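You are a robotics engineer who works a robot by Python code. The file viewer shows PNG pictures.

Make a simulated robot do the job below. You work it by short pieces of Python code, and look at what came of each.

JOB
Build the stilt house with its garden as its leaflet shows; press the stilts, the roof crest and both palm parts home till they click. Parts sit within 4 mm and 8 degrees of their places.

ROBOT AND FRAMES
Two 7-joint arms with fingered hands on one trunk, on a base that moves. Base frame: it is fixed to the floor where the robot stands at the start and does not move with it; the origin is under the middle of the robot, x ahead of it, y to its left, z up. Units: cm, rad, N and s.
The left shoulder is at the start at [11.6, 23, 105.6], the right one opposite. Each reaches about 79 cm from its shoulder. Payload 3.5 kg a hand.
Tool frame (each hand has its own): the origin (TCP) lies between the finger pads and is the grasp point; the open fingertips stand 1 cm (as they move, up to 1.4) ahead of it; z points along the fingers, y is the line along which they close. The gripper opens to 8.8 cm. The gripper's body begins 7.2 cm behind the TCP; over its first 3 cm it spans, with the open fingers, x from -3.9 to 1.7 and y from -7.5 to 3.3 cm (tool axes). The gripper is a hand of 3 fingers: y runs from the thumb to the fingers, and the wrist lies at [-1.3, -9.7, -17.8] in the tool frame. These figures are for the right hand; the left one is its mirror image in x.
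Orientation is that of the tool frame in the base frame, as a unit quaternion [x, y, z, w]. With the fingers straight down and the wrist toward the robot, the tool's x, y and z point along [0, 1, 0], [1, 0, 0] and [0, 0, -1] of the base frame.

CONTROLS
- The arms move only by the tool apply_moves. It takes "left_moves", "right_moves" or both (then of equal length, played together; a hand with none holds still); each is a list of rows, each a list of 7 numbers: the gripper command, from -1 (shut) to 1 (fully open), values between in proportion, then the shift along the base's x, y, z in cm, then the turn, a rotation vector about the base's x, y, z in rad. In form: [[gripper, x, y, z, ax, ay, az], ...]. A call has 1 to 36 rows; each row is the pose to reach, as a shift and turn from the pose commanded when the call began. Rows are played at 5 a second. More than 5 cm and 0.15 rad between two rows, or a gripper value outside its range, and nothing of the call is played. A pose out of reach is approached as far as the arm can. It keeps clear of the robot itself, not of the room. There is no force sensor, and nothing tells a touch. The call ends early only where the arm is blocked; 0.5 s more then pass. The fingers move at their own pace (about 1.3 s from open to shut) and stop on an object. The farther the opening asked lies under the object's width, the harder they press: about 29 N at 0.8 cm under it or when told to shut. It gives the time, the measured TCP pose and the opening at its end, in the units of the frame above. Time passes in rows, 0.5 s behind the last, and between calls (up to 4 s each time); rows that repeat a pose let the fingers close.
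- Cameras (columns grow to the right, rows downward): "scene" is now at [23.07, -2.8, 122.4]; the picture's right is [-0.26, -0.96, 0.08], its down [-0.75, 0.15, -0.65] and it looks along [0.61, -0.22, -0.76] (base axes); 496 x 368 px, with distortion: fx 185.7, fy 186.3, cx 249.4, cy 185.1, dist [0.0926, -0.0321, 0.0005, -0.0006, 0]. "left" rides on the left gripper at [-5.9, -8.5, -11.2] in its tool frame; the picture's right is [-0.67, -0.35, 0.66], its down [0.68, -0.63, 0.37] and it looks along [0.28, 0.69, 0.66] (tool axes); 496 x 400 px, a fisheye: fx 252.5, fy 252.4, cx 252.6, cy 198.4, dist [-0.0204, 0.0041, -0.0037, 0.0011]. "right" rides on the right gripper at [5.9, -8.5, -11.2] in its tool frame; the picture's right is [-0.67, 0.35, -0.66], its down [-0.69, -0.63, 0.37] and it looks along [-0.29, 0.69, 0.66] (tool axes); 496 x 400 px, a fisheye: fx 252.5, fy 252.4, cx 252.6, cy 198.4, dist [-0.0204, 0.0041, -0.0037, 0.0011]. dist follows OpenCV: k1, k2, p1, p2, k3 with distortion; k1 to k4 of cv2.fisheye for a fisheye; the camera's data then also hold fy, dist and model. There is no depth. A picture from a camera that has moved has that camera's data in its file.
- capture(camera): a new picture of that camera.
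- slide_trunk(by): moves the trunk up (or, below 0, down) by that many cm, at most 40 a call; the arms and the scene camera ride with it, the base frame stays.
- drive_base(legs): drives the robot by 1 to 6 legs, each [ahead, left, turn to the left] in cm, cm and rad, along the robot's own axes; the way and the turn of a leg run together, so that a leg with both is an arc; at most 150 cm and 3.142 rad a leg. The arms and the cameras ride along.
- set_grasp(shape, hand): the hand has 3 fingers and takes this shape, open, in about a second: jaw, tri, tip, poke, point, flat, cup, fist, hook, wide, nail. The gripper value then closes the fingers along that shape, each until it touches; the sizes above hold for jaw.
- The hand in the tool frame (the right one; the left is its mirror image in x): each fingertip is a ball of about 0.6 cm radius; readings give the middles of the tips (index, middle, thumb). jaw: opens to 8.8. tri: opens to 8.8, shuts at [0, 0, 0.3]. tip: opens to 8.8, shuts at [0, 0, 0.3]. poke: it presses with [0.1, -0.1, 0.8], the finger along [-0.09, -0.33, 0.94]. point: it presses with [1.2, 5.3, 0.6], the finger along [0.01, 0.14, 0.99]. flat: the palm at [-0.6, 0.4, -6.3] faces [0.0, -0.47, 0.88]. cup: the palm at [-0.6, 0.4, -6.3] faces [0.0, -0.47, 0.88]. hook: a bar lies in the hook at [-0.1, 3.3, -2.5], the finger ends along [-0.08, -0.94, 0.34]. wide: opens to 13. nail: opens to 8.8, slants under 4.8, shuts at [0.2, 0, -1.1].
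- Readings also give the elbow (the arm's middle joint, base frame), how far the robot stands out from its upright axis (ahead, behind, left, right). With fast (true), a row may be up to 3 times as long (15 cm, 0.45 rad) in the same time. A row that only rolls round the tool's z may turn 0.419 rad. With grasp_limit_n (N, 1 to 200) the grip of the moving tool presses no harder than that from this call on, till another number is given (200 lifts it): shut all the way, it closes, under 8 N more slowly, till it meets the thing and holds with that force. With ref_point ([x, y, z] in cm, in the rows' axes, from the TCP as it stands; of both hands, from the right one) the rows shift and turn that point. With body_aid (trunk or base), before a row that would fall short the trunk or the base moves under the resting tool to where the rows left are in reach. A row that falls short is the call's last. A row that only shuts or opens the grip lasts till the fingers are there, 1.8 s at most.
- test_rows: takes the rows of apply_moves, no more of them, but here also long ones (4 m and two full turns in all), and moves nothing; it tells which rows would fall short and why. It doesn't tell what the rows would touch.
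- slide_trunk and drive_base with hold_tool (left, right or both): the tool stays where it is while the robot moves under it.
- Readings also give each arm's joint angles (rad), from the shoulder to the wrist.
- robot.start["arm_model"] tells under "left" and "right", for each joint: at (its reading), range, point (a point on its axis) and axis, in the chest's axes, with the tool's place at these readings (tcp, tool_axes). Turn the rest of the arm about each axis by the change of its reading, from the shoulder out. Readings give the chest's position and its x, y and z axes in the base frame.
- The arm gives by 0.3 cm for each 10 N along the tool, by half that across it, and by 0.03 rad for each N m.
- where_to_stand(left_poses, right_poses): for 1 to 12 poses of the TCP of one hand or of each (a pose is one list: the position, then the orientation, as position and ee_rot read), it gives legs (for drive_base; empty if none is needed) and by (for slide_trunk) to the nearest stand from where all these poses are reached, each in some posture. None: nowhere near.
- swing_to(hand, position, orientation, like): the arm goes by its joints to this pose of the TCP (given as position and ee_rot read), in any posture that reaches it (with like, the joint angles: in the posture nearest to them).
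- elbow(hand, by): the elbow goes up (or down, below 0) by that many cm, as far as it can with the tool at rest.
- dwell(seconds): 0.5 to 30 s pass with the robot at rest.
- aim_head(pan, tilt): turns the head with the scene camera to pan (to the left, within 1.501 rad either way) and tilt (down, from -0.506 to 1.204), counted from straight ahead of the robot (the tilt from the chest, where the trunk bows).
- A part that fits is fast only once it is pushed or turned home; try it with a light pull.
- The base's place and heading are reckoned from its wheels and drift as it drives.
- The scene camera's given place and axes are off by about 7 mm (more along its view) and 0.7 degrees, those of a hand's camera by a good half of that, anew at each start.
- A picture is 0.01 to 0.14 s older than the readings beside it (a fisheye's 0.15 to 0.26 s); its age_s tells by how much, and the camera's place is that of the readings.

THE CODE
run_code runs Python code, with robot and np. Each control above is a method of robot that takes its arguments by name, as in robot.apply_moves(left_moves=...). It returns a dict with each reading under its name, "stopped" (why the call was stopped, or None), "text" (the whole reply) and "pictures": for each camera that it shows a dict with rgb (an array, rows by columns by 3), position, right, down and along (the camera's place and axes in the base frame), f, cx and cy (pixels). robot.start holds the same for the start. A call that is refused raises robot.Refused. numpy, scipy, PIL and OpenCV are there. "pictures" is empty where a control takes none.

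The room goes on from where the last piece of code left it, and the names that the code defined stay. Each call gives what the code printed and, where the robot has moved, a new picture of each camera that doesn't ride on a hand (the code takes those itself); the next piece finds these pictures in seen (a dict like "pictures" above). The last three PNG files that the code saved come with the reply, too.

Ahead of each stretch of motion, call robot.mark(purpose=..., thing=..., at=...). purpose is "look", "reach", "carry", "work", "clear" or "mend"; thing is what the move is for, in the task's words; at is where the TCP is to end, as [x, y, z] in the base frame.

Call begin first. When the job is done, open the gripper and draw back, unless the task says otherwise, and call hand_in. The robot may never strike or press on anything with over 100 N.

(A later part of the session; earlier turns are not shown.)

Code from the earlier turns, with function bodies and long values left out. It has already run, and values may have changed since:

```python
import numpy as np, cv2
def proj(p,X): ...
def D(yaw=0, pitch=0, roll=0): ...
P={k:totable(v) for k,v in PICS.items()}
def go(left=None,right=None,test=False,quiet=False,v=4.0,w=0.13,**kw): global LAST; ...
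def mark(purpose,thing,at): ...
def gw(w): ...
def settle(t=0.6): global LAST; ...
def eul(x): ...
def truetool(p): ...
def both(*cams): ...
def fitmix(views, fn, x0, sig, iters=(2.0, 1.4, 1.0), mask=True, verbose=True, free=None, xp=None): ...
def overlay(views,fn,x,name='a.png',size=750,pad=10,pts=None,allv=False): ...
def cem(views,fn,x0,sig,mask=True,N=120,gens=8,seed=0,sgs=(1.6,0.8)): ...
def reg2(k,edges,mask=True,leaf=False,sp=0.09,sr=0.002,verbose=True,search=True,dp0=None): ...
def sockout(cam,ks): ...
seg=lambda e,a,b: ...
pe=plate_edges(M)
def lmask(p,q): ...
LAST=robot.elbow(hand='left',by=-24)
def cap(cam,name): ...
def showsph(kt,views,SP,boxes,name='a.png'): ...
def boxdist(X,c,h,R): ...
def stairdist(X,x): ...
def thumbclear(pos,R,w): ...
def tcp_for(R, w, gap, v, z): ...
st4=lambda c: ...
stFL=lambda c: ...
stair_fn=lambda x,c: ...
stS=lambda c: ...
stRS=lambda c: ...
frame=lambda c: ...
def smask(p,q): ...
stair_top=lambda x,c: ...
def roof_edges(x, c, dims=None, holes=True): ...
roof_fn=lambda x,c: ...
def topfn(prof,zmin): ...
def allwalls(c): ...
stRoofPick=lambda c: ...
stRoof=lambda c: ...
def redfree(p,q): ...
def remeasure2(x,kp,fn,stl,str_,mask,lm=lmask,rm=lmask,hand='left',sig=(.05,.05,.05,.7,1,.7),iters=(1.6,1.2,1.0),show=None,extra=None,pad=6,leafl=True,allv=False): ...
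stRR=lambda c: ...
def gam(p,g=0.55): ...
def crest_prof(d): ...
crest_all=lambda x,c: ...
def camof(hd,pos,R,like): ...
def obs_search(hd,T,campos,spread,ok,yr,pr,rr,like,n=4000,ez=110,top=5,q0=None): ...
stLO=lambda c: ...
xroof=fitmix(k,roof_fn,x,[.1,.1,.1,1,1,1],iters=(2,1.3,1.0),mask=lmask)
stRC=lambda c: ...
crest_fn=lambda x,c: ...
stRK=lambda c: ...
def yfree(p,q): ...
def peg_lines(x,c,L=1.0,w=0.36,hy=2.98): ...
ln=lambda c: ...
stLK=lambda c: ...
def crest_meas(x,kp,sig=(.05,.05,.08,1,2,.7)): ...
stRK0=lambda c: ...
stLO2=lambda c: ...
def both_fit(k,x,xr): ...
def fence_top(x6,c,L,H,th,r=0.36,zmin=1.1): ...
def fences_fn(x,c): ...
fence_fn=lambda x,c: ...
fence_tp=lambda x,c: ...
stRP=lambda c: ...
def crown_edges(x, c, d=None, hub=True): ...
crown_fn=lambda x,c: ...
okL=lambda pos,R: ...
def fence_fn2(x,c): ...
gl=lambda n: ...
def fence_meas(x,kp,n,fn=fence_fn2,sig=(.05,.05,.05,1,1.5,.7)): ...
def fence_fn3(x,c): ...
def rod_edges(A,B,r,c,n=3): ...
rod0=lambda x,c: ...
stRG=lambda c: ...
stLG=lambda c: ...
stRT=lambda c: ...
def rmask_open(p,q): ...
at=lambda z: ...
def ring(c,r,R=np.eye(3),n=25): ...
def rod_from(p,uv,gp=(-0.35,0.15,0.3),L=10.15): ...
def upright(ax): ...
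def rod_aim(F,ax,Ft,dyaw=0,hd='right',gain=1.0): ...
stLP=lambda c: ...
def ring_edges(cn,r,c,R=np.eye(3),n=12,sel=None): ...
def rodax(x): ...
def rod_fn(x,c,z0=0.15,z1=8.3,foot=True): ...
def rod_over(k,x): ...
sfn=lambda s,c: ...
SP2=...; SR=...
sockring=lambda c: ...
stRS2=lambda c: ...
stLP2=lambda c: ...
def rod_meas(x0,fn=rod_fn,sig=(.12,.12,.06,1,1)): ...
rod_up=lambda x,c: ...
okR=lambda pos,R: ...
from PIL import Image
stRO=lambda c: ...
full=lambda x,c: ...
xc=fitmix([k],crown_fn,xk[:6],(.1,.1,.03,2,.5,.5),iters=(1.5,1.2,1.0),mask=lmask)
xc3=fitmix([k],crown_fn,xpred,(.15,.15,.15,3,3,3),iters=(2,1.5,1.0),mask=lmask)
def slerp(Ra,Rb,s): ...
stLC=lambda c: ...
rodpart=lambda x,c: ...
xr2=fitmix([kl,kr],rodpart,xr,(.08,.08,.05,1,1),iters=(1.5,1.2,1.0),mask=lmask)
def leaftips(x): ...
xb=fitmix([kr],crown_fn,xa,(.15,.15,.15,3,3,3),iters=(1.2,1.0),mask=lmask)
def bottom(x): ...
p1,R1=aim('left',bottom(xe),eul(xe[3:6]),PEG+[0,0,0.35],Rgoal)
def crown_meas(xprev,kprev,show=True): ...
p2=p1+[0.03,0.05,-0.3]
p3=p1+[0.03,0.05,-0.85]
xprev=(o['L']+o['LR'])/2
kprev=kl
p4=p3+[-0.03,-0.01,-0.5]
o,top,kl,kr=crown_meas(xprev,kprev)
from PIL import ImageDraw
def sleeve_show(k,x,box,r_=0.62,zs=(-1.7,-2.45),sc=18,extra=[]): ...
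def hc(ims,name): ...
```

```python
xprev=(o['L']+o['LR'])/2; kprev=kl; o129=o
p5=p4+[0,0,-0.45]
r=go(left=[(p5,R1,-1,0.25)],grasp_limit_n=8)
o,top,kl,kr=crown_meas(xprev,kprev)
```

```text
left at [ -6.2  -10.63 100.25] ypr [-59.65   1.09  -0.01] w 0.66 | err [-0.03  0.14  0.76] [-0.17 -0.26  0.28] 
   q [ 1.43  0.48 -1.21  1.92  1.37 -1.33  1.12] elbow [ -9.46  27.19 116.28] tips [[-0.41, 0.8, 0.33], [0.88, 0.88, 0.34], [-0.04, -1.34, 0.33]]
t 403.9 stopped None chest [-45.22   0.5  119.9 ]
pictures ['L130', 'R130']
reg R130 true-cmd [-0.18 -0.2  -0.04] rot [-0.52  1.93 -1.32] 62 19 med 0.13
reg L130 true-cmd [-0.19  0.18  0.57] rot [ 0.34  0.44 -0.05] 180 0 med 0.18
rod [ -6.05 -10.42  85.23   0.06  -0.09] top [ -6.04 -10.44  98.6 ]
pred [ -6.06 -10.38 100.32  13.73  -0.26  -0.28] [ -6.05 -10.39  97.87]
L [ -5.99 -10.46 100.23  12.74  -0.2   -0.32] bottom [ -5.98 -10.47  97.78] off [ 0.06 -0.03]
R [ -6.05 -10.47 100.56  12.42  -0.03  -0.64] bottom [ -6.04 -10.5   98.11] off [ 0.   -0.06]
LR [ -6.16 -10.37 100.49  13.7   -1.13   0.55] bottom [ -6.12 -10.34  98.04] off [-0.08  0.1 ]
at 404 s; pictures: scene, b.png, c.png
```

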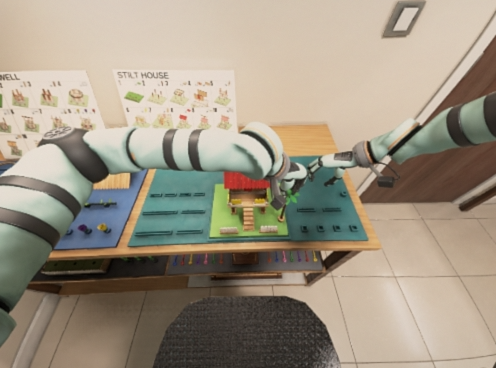

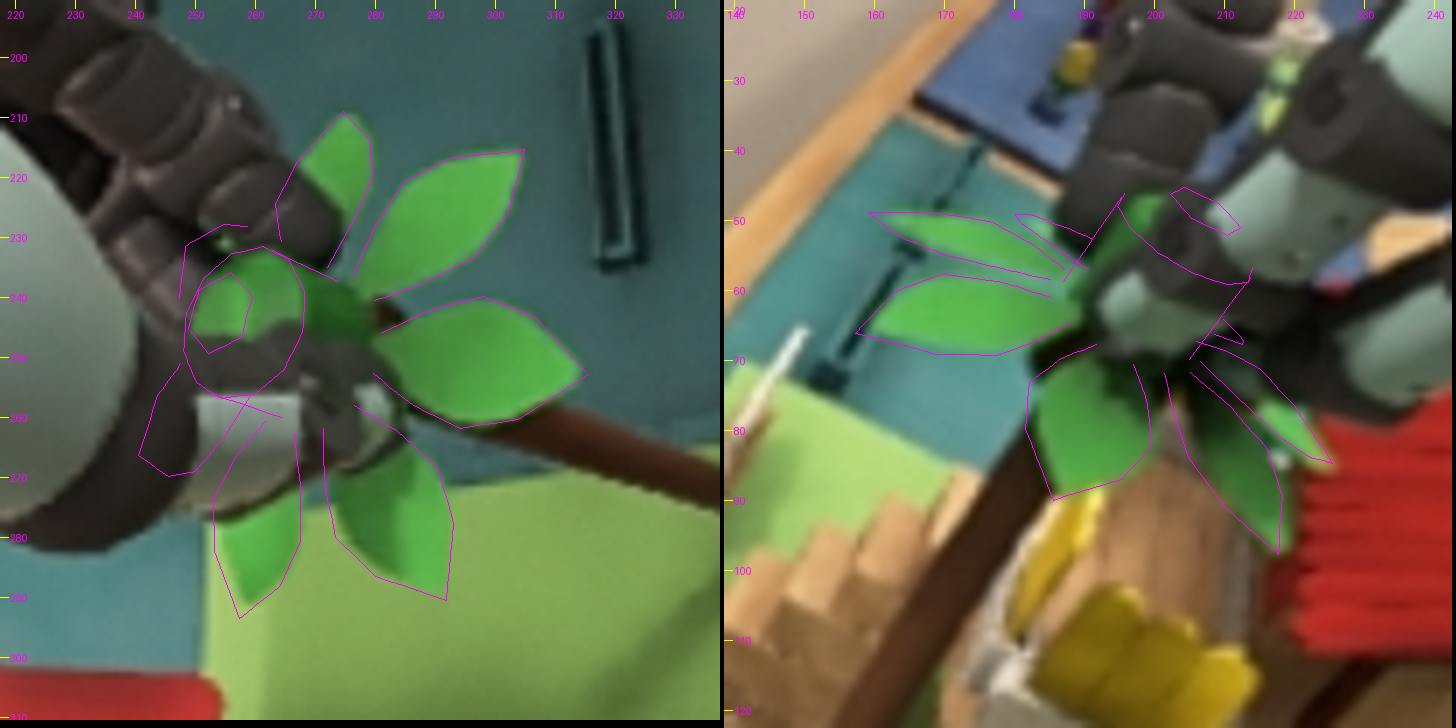

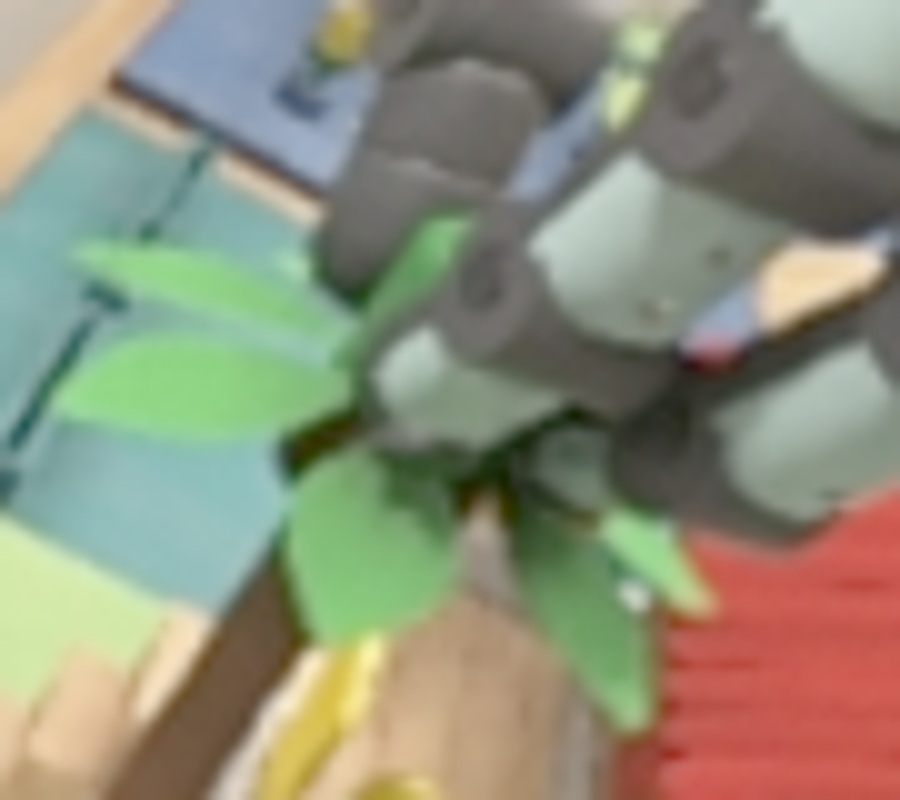

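```python
xprev=(o['L']+o['LR'])/2; kprev=kl; o130=o
p6=p4.copy(); p6[2]=100.53
print(p4,p6)
r=go(left=[(p6,R1,-1,0.4)],grasp_limit_n=4)
settle(0.5); kl,kr=both('left','right')
def blink(k0,k1,box,sc=6,name='a.png'):
    a=P[k0]['rgb'][box[1]:box[3],box[0]:box[2]].astype(float); b=P[k1]['rgb'][box[1]:box[3],box[0]:box[2]].astype(float)
    b*=a.mean((0,1))/b.mean((0,1))
    d=np.clip(128+2.0*(b-a),0,255)
    O=np.concatenate([a,np.clip(b,0,255),d],1).astype(np.uint8); Image.fromarray(O).resize((O.shape[1]*sc//2,O.shape[0]*sc//2),Image.BICUBIC).save(name)
blink('R130',kr,(70,30,260,240),sc=5)
def shift(k0,k1,box):
    f=lambda k:cv2.cvtColor(P[k]['rgb'],cv2.COLOR_RGB2GRAY).astype(np.float32)
    a,b=f(k0),f(k1); T=a[box[1]:box[3],box[0]:box[2]]; W=np.array([[1,0,box[0]],[0,1,box[1]]],np.float32)
    try:
        cc,W=cv2.findTransformECC(T,b,W,cv2.MOTION_TRANSLATION,(3,100,1e-5),None,3); return np.round([W[0,2]-box[0],W[1,2]-box[1],cc],2)
    except Exception as e: return None
BOX={'socket':(117,160,143,188),'stiltNR':(150,138,174,164),'leaf':(160,56,182,70),'holder':(70,216,98,248),'fenceR':(96,112,126,158),'window':(238,120,270,148)}
for n,bx in BOX.items(): print(n,shift('R130',kr,bx))
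```

```text
[ -6.17 -10.77  99.94] [ -6.17 -10.77 100.53]
left at [ -6.29 -10.66 100.45] ypr [-59.65   0.94  -0.08] w 0.56 | err [-0.11  0.11 -0.08] [-0.08 -0.13  0.28] 
   q [ 1.44  0.48 -1.21  1.93  1.37 -1.34  1.13] elbow [ -9.23  27.24 116.28] tips [[-0.54, 0.81, 0.41], [0.85, 0.95, 0.41], [-0.04, -1.34, 0.33]]
t 405.5 stopped None chest [-45.08   0.47 119.77]
pictures ['L131', 'R131']
socket [-0.47 -0.26  1.  ]
stiltNR [-0.32 -0.24  0.99]
leaf [-0.23 -0.35  0.98]
holder [-0.59 -0.41  1.  ]
fenceR [-0.33 -0.33  0.99]
window [-0.52 -0.35  0.99]
at 406 s; pictures: scene, a.png
```

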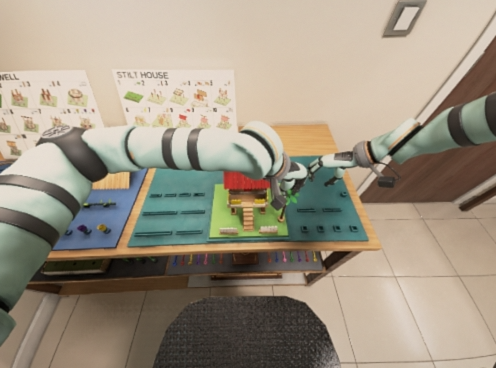

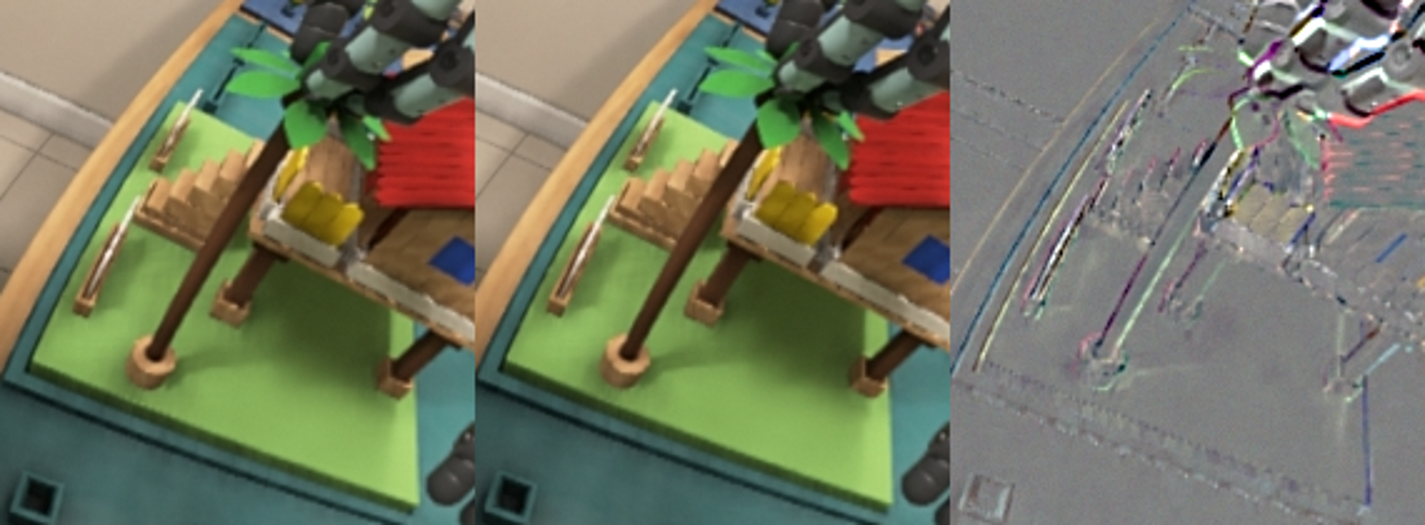

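```python
reg2(kr,stRO,mask=lmask,leaf=True); reg2(kl,stLC,mask=lmask)
xL=fitmix([kl],crown_fn,cem([kl],crown_fn,o130['L'],(.1,.1,.12,2,2,2),mask=lmask),(.15,.15,.15,3,3,3),iters=(1.2,1.0),mask=lmask)
xR=fitmix([kr],crown_fn,o130['R'],(.15,.15,.15,3,3,3),iters=(1.2,1.0),mask=lmask)
for kk,x in (('L129',o129['L']),('L130',o130['L']),(kl,xL)):
    pt,Rt=truetool(P[kk]); print(kk,'tool',pt,'crown',x[:3],'in tool',Rt.T@(x[:3]-pt))
for n,bx in {'leaf3':(290,240,318,262),'leaf2':(282,213,308,238),'thumb':(250,252,284,272),'index':(240,200,274,232)}.items(): print(n,[shift('L128',k_,bx) for k_ in ('L129','L130',kl)])
for n,bx in {'leaf':(160,56,182,70),'nail':(192,54,208,70),'phal':(208,40,228,58),'holder':(70,216,98,248)}.items(): print('R',n,[shift('R129',k_,bx) for k_ in ('R128','R130',kr)])
ims=[Image.fromarray(P[k_]['rgb'][200:300,235:325]).resize((450,500),Image.BICUBIC) for k_ in ('L128','L130',kl)]; hc(ims,'a.png')
ims=[Image.fromarray(P[k_]['rgb'][25:105,155:245]).resize((450,400),Image.BICUBIC) for k_ in ('R128','R130',kr)]; hc(ims,'b.png')
```

```text
reg R131 true-cmd [-0.12 -0.23 -0.03] rot [-1.06  0.08 -0.99] 63 19 med 0.11
reg L131 true-cmd [-0.24  0.13 -0.18] rot [-0.59  1.73  0.04] 186 0 med 0.18
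[-5.99, -10.518, 100.354, 12.69, -0.168, -0.179] 
  +- [0.02, 0.01, 0.03, 0.22, 0.36, 0.3] 
   {'L131': (108, 0.19)} {}
[-6.025, -10.6, 100.614, 12.134, 0.109, -0.476] 
  +- [0.01, 0.06, 0.03, 0.33, 0.19, 0.21] 
   {'R131': (108, 0.18)} {}
L129 tool [ -6.31 -10.67 100.15] crown [ -5.94 -10.51 100.3 ] in tool [ 0.4   0.05 -0.15]
L130 tool [ -6.37 -10.59 100.06] crown [ -5.99 -10.46 100.23] in tool [ 0.39  0.08 -0.17]
L131 tool [ -6.42 -10.65 100.35] crown [ -5.99 -10.52 100.35] in tool [0.43 0.11 0.  ]
leaf3 [array([0.09, 0.24, 0.99]), array([-0.01,  0.14,  0.99]), array([0.29, 0.83, 0.99])]
leaf2 [array([-0.15,  0.3 ,  1.  ]), array([-0.16, -0.  ,  1.  ]), array([0.43, 1.09, 1.  ])]
thumb [array([-0.  , -0.05,  0.99]), array([-0.1 , -0.03,  0.99]), array([-0.28, -0.2 ,  0.99])]
index [array([-0.49,  0.47,  0.98]), array([-0.59, -0.03,  0.93]), array([ 0.17, -0.15,  0.98])]
R leaf [array([ 0.95, -1.47,  0.96]), array([-0.03, -0.03,  0.98]), array([-0.37, -0.41,  0.97])]
R nail [array([ 0.72, -2.23,  0.98]), array([-0.49, -0.31,  0.98]), array([-1.58, -3.39,  0.94])]
R phal [array([ 1.05, -2.72,  0.99]), array([-0.48,  0.46,  0.99]), array([-1.35, -3.45,  0.98])]
R holder [array([-0.27, -0.29,  1.  ]), array([0.24, 0.27, 1.  ]), array([-0.39, -0.17,  1.  ])]
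at 406 s; pictures: a.png, b.png
```

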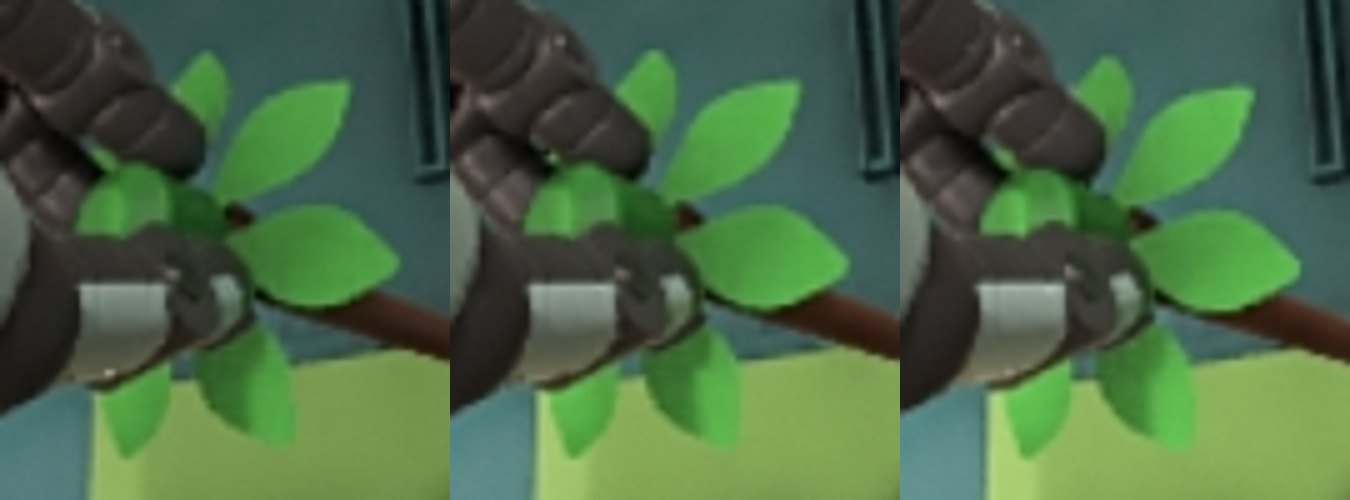

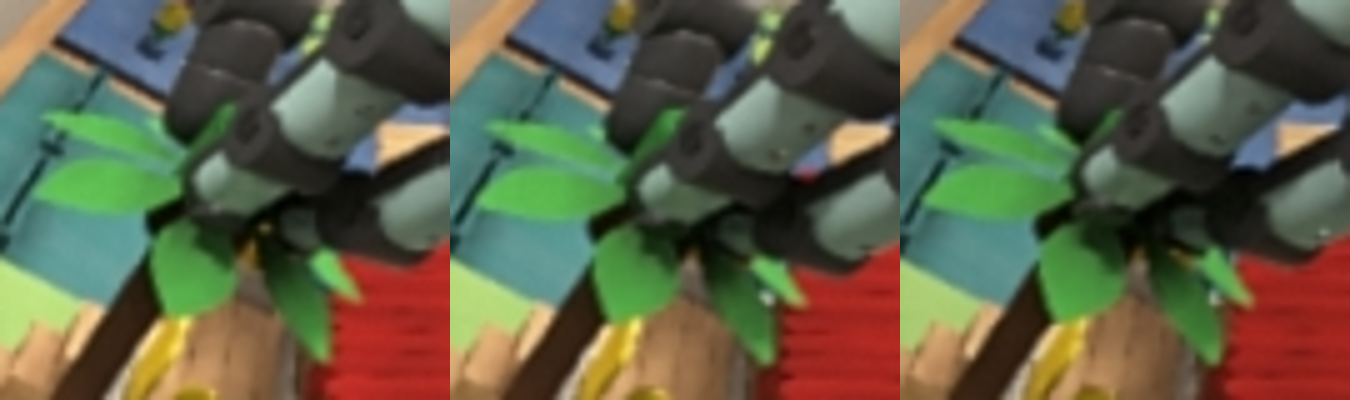

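```python
p7=p6+[0.04,0,0.27]
r=go(left=[(p7,R1,-1,0.3)])
settle(0.5); kl,kr=both('left','right')
blink('R130',kr,(70,30,260,240),sc=5)
for n,bx in {**BOX,'nail':(192,54,208,70),'phal':(208,40,228,58)}.items(): print(n,shift('R130',kr,bx))
reg2(kl,stLC,mask=lmask)
xL=fitmix([kl],crown_fn,xL,(.15,.15,.15,3,3,3),iters=(2,1.2,1.0),mask=lmask)
pt,Rt=truetool(P[kl]); print(kl,'tool',pt,'crown',xL[:3],'in tool',Rt.T@(xL[:3]-pt))
ims=[Image.fromarray(P[k_]['rgb'][25:105,155:245]).resize((450,400),Image.BICUBIC) for k_ in ('R130','R131',kr)]; hc(ims,'b.png')
```

```text
left at [ -6.37 -10.74 100.75] ypr [-59.65   1.05  -0.11] w 0.54 | err [-0.23  0.03 -0.05] [-0.19 -0.15  0.28] 
   q [ 1.45  0.48 -1.21  1.93  1.38 -1.34  1.13] elbow [ -9.44  27.38 116.61] tips [[-0.54, 0.81, 0.41], [0.87, 1.07, 0.46], [-0.04, -1.34, 0.33]]
t 406.4 stopped None chest [-45.1    0.47 119.78]
pictures ['L132', 'R132']
socket [-0.25 -0.7   0.99]
stiltNR [-0.11 -0.53  0.99]
leaf [ 0.48 -0.7   0.98]
holder [-0.55 -0.54  0.99]
fenceR [-0.16 -0.61  0.99]
window [-0.22 -0.69  0.99]
nail None
phal None
reg L132 true-cmd [-0.23  0.12 -0.22] rot [-0.12  1.39  0.94] 181 0 med 0.10
[-5.897, -10.481, 100.338, 12.477, 0.516, -0.245] 
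  +- [0.02, 0.01, 0.03, 0.22, 0.37, 0.31] 
   {'L132': (105, 0.17)} {}
L132 tool [ -6.37 -10.65 100.58] crown [ -5.9  -10.48 100.34] in tool [0.49 0.09 0.24]
at 407 s; pictures: scene, a.png, b.png
```

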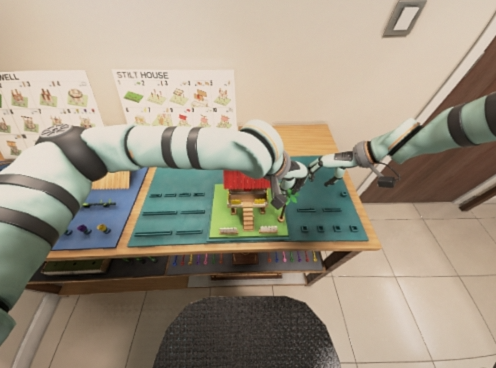

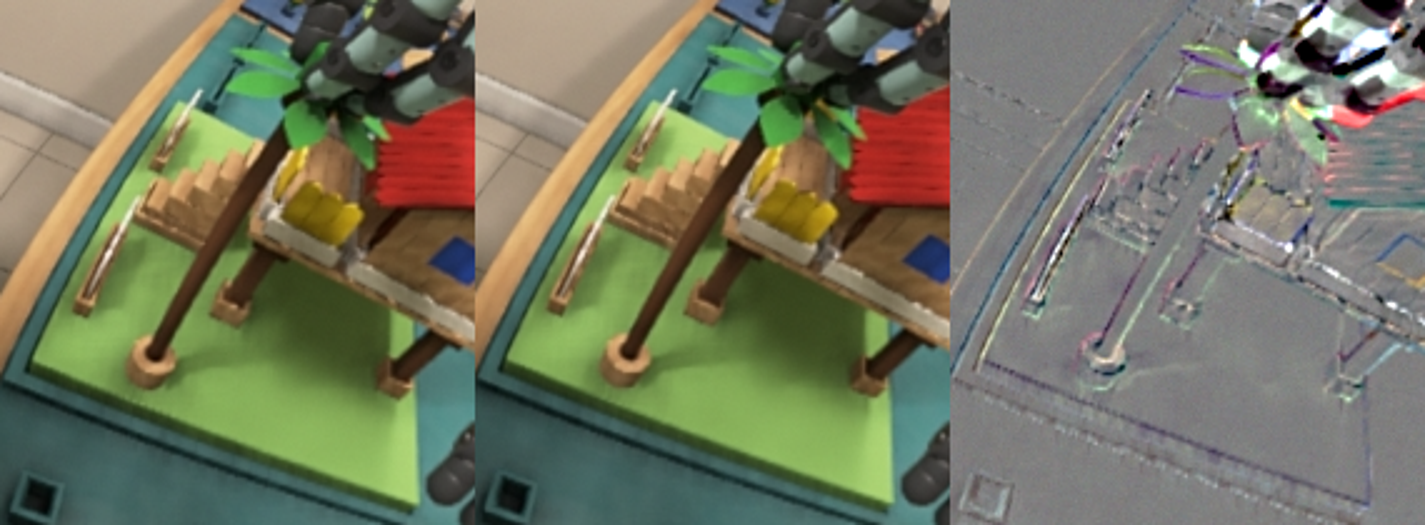

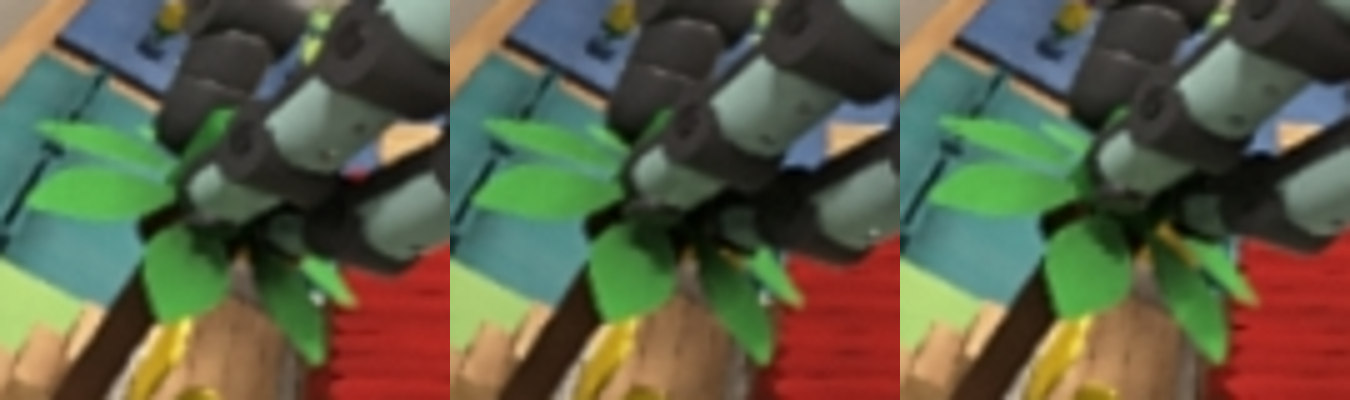

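```python
LB=np.array([-10,16,108.])
pl=[(p7,R1,gw(3.0)),(p7+[0,0,3.5],R1,gw(3.0),2.0),(np.array([-9,-3,107.5]),D(-60,2,0),gw(4.5)),(LB,D(-66,4,-6),1.0)]
print(go(left=pl,test=True)['text'])
c=camof('left',LB,D(-66,4,-6),kl); print([tuple(np.round(proj(c,np.array(X)),0)) for X in ((-6,-10.5,100.4),(4,7.6,102.4),(4,-7.6,102.4),(-11,12,84),(-11,-12,84),(9,12,84))])
mark('clear','palm crown',LB)
r=go(left=pl)
settle(0.5)
ks=both('left','right'); cap('scene','S201')
for k,n in zip(ks,['a.png','b.png']):
    im=P[k]['rgb']; Image.fromarray(im).resize((im.shape[1]*2,im.shape[0]*2),Image.LANCZOS).save(n)
Image.fromarray(P['S201']['rgb'][120:260,170:350]).resize((1080,840),Image.LANCZOS).save('c.png')
```

```text
11 rows: every row is in reach
left fingertips at the last pose, as now bent (base frame): [[56.4, -13.1, 107.7], [57.8, -12.6, 107.6], [55.8, -11.1, 107.6]]
every row is in reach
left fingertips at the last pose, as now bent (base frame): [[56.4, -13.1, 107.7], [57.8, -12.6, 107.6], [55.8, -11.1, 107.6]]
[(np.float64(268.0), np.float64(111.0)), (np.float64(195.0), np.float64(228.0)), (np.float64(210.0), np.float64(144.0)), (np.float64(365.0), np.float64(274.0)), (np.float64(337.0), np.float64(154.0)), (np.float64(253.0), np.float64(298.0))]
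left at [-10.06  16.17 108.15] ypr [-65.83   4.15  -6.05] w 8.72 | err [-0.06  0.17  0.15] [-0.16 -0.02  0.17] 
   q [ 1.    1.49 -0.7   2.34  2.15 -1.09  0.25] elbow [-27.22  51.57 122.55] tips [[-0.47, 4.72, 0.37], [1.04, 5.02, 0.47], [-0.06, -5.07, 0.11]]
t 410.7 stopped None chest [-45.02   0.51 119.95]
pictures ['L133', 'R133']
at 411 s; pictures: scene, a.png, b.png, c.png
```

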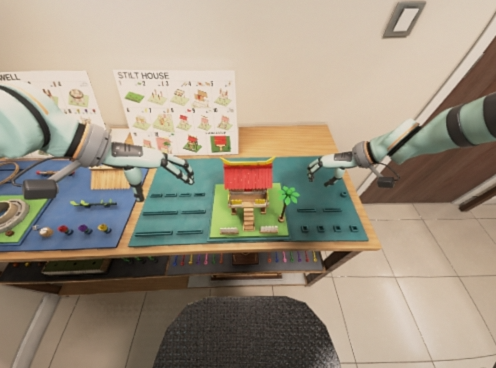

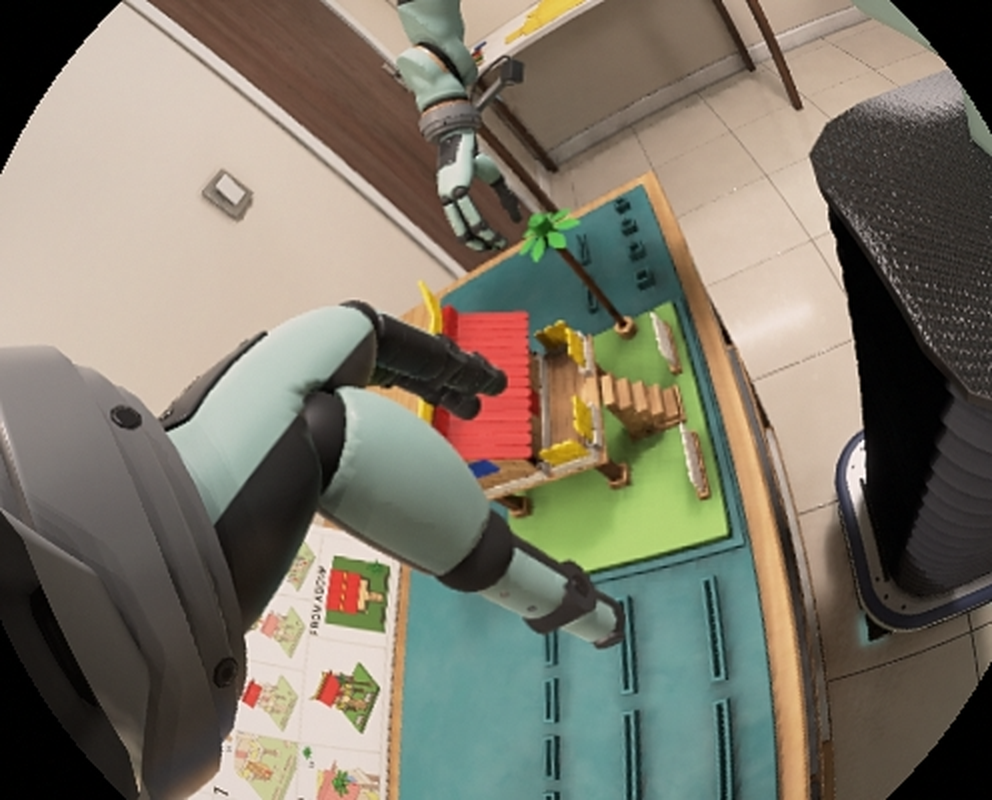

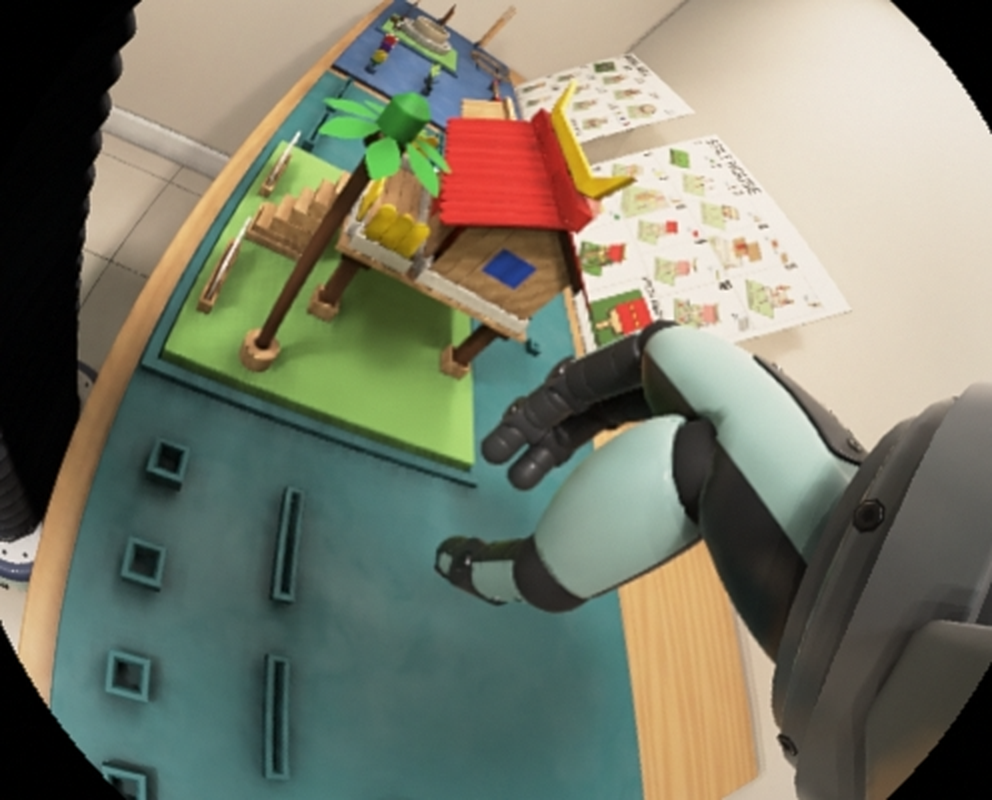

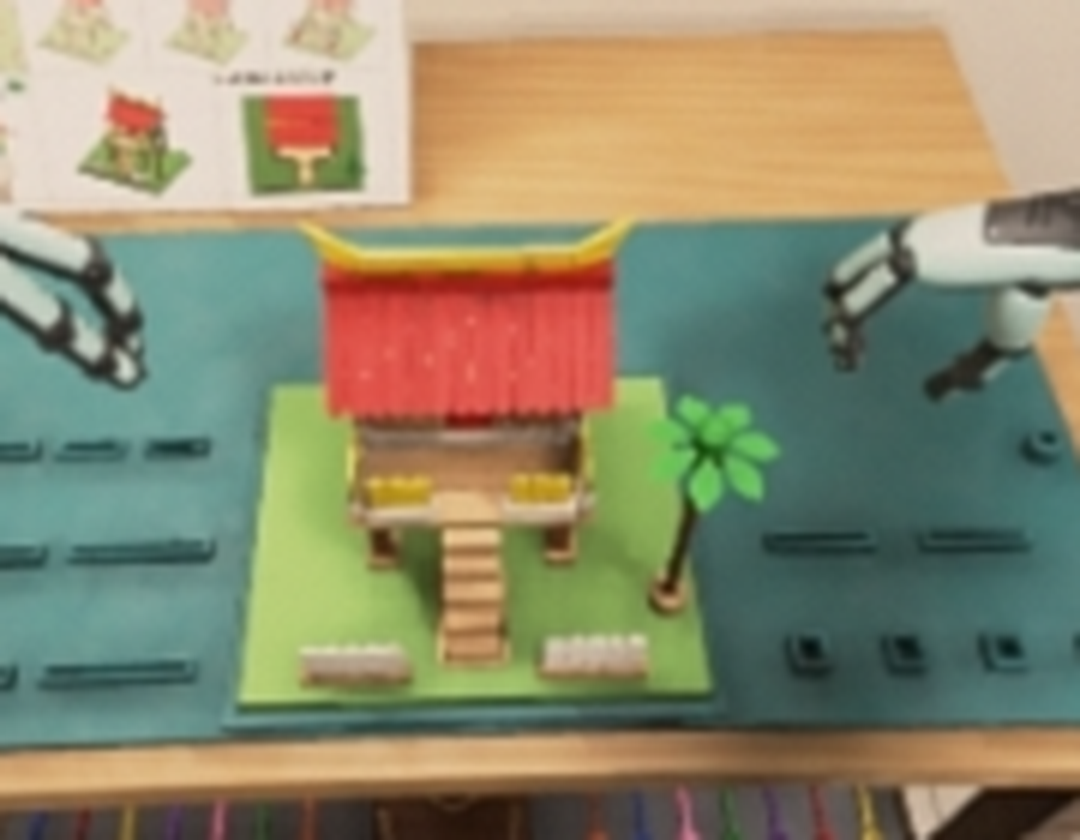

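```python
kl,kr=ks
stLE=lambda c:[seg(pe[2],0,1),seg(pe[3],0,0.5),seg(pe[1],0.7,1)]+sockout(c,['NL'])+ring_edges(SP2,SR[0],c,sel=-0.4)
reg2(kr,stRO,mask=lmask,leaf=True); reg2(kl,stLE,mask=lmask)
xf=fitmix([kl,kr],crown_fn,cem([kl,kr],crown_fn,np.array([-6.03,-10.48,100.45,12.5,0,0]),(.1,.1,.15,2,2,2),mask=lmask),(.15,.15,.15,3,3,3),iters=(1.2,1.0),mask=lmask)
xr_=fitmix([kl,kr],lambda x,c:rod_fn(x,c,0.15,10),xr2,(.08,.08,.05,1,1),iters=(1.5,1.2,1.0),mask=lmask)
print('roof before',xroof)
xro=fitmix([kl,kr],roof_fn,xroof,(.15,.15,.15,2,2,2),iters=(1.5,1.0),mask=lmask)
for n,bx in {**BOX,'crest':(272,40,320,102),'roof':(218,56,280,116),'railR':(178,98,218,134),'stairs':(122,88,168,130),'fenceL':(128,64,152,100)}.items(): print(n,shift('R122',kr,bx))
overlay([kl,kr],lambda x,c:crown_fn(x,c)+roof_fn(xroof,c)+rod_fn(xr_,c,0.15,10),xf,'a.png',pad=12)
Image.fromarray(P[kr]['rgb'][30:240,70:330]).resize((1040,840),Image.LANCZOS).save('b.png')
Image.fromarray(P[kl]['rgb'][95:295,195:385]).resize((950,1000),Image.LANCZOS).save('c.png')
```

```text
reg R133 true-cmd [-0.12 -0.14 -0.03] rot [ 0.68  0.81 -2.77] 61 19 med 0.11
reg L133 true-cmd [-0.11  0.36  0.02] rot [ 1.38  0.08 -0.13] 45 0 med 0.21
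[-6.008, -10.363, 100.513, 12.619, -0.002, -0.147] 
  +- [0.01, 0.01, 0.01, 0.21, 0.15, 0.16] 
   {'L133': (61, 0.2), 'R133': (137, 0.18)} {}
[-6.05, -10.475, 85.284, 0.086, 0.112] 
  +- [0.01, 0.03, 0.03, 0.11, 0.39] 
   {'L133': (33, 0.19), 'R133': (60, 0.15)} {}
roof before [ 3.99  0.02 99.47  0.12 -0.07  0.03]
[4.01, -0.148, 99.453, 0.286, 0.599, -0.24] 
  +- [0.02, 0.03, 0.02, 0.14, 0.4, 0.12] 
   {'L133': (28, 0.2), 'R133': (52, 0.26)} {}
socket [ 0.07 -0.08  1.  ]
stiltNR [0.04 0.08 0.99]
leaf [-5.86  1.72  0.75]
holder [-0.01 -0.06  1.  ]
fenceR [ 0.   -0.05  0.99]
window [ 0.08 -0.05  1.  ]
crest [ 0.03 -0.    1.  ]
roof [ 0.2  -0.01  0.95]
railR [ 0.48 -0.05  0.76]
stairs [-0.08 -0.12  0.99]
fenceL [ 0.06 -0.02  0.98]
at 411 s; pictures: a.png, b.png, c.png
```

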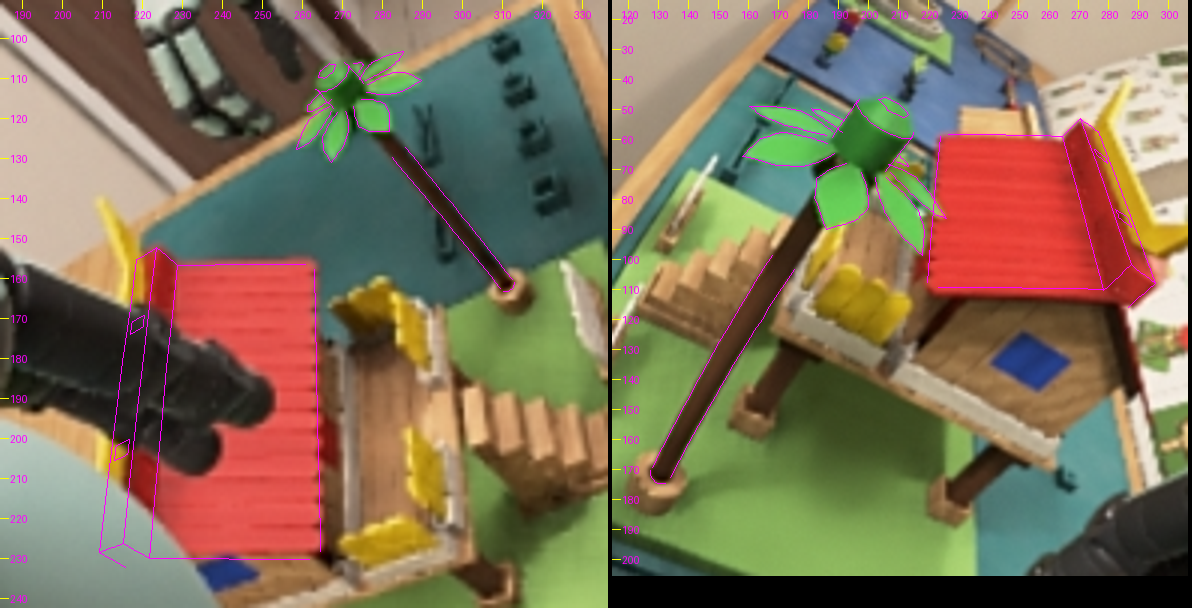

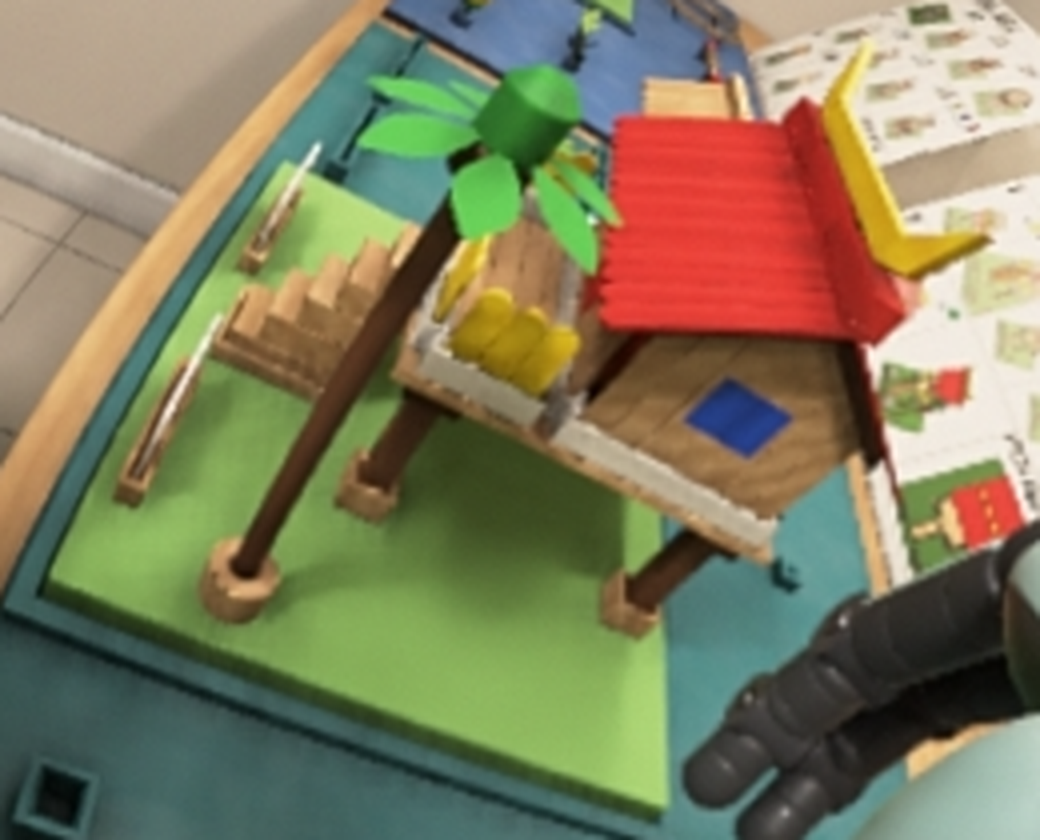

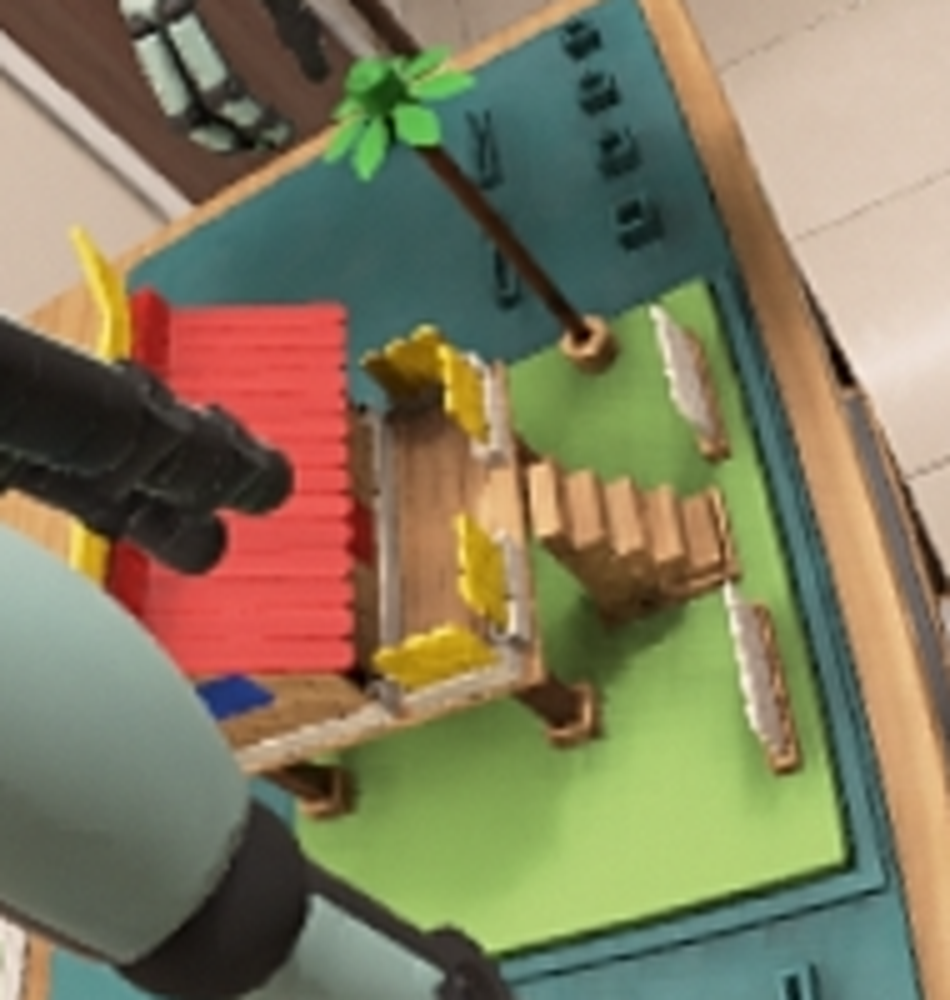

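```python
RB=np.array([-3,-29,107.])
pr=[(RB,D(62,4,4),1.0)]
print(go(right=pr,test=True)['text'])
mark('clear','stilt house',RB)
r=go(right=pr)
settle(0.5)
ks=both('left','right'); cap('scene','S202')
im=P[ks[1]]['rgb']; Image.fromarray(im).resize((im.shape[1]*2,im.shape[0]*2),Image.LANCZOS).save('a.png')
Image.fromarray(P['S202']['rgb'][120:260,170:350]).resize((1080,840),Image.LANCZOS).save('c.png')
print(LAST['left_width'],LAST['right_width'])
```

```text
4 rows: every row is in reach
right fingertips at the last pose, as now bent (base frame): [[69.3, -53.8, 106.9], [70.6, -54.3, 106.8], [68.2, -58.0, 106.7]]
every row is in reach
right fingertips at the last pose, as now bent (base frame): [[69.3, -53.8, 106.9], [70.6, -54.3, 106.8], [68.2, -58.0, 106.7]]
right at [ -3.16 -29.16 106.99] ypr [61.86  4.15  4.04] w 8.8 | err [-0.16 -0.16 -0.01] [ 0.15 -0.04 -0.14] 
   q [ 2.43  1.62 -2.58  1.95 -0.68  0.81  1.83] elbow [-31.54 -48.67 135.43] tips [[0.59, 4.83, 0.22], [-0.95, 4.97, 0.35], [-0.01, -4.95, 0.17]]
t 413.2 stopped None chest [-45.21   0.46 119.83]
pictures ['L134', 'R134']
8.72 8.8
at 414 s; pictures: scene, a.png, c.png
```

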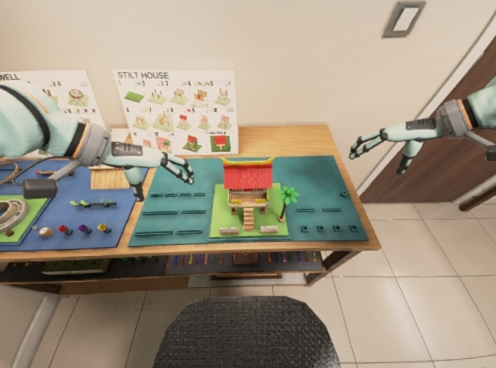

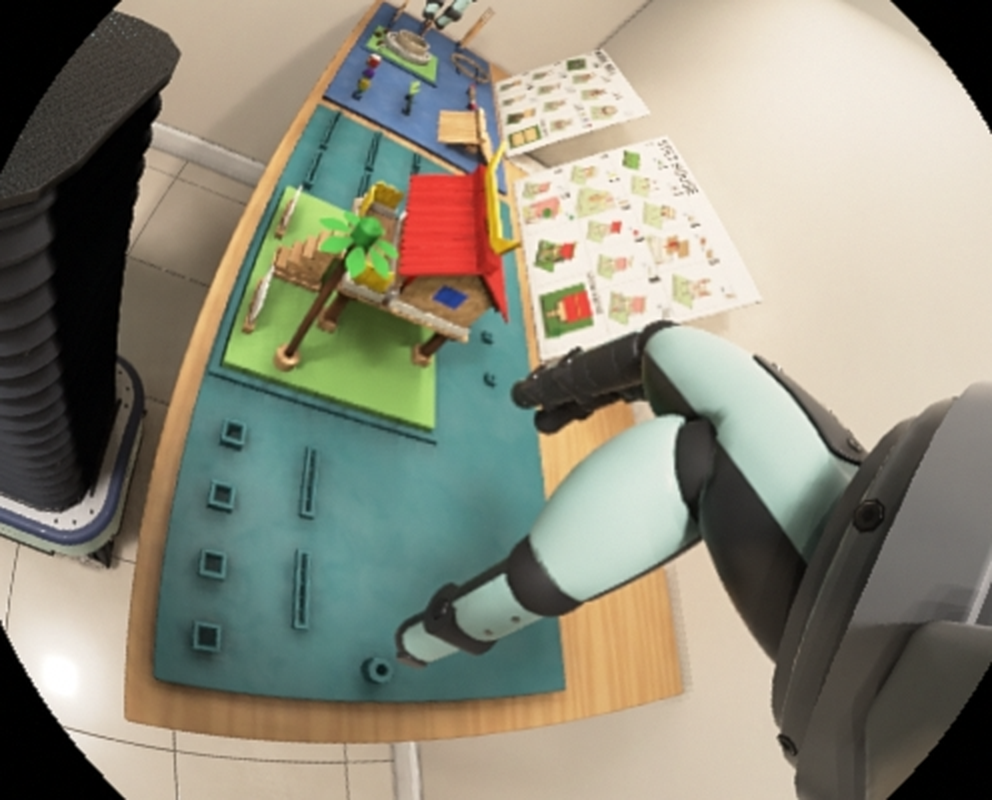

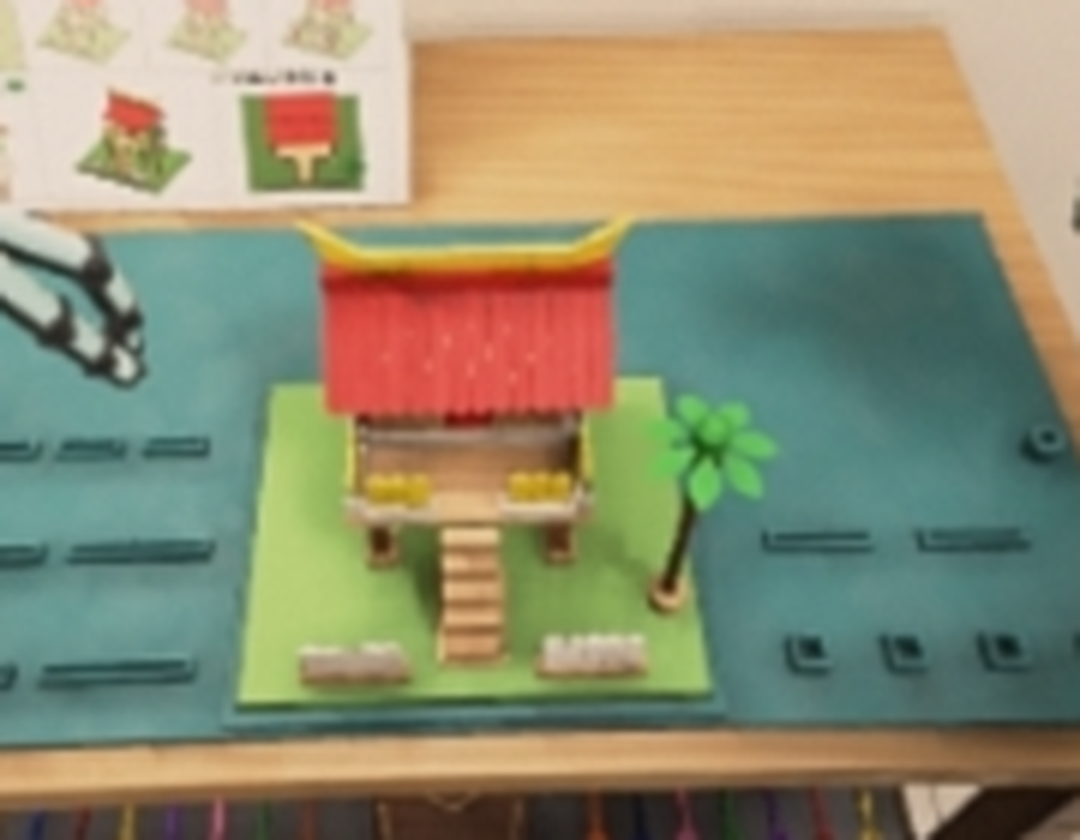

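Request:
hand_in()

```text
Handed in.
```

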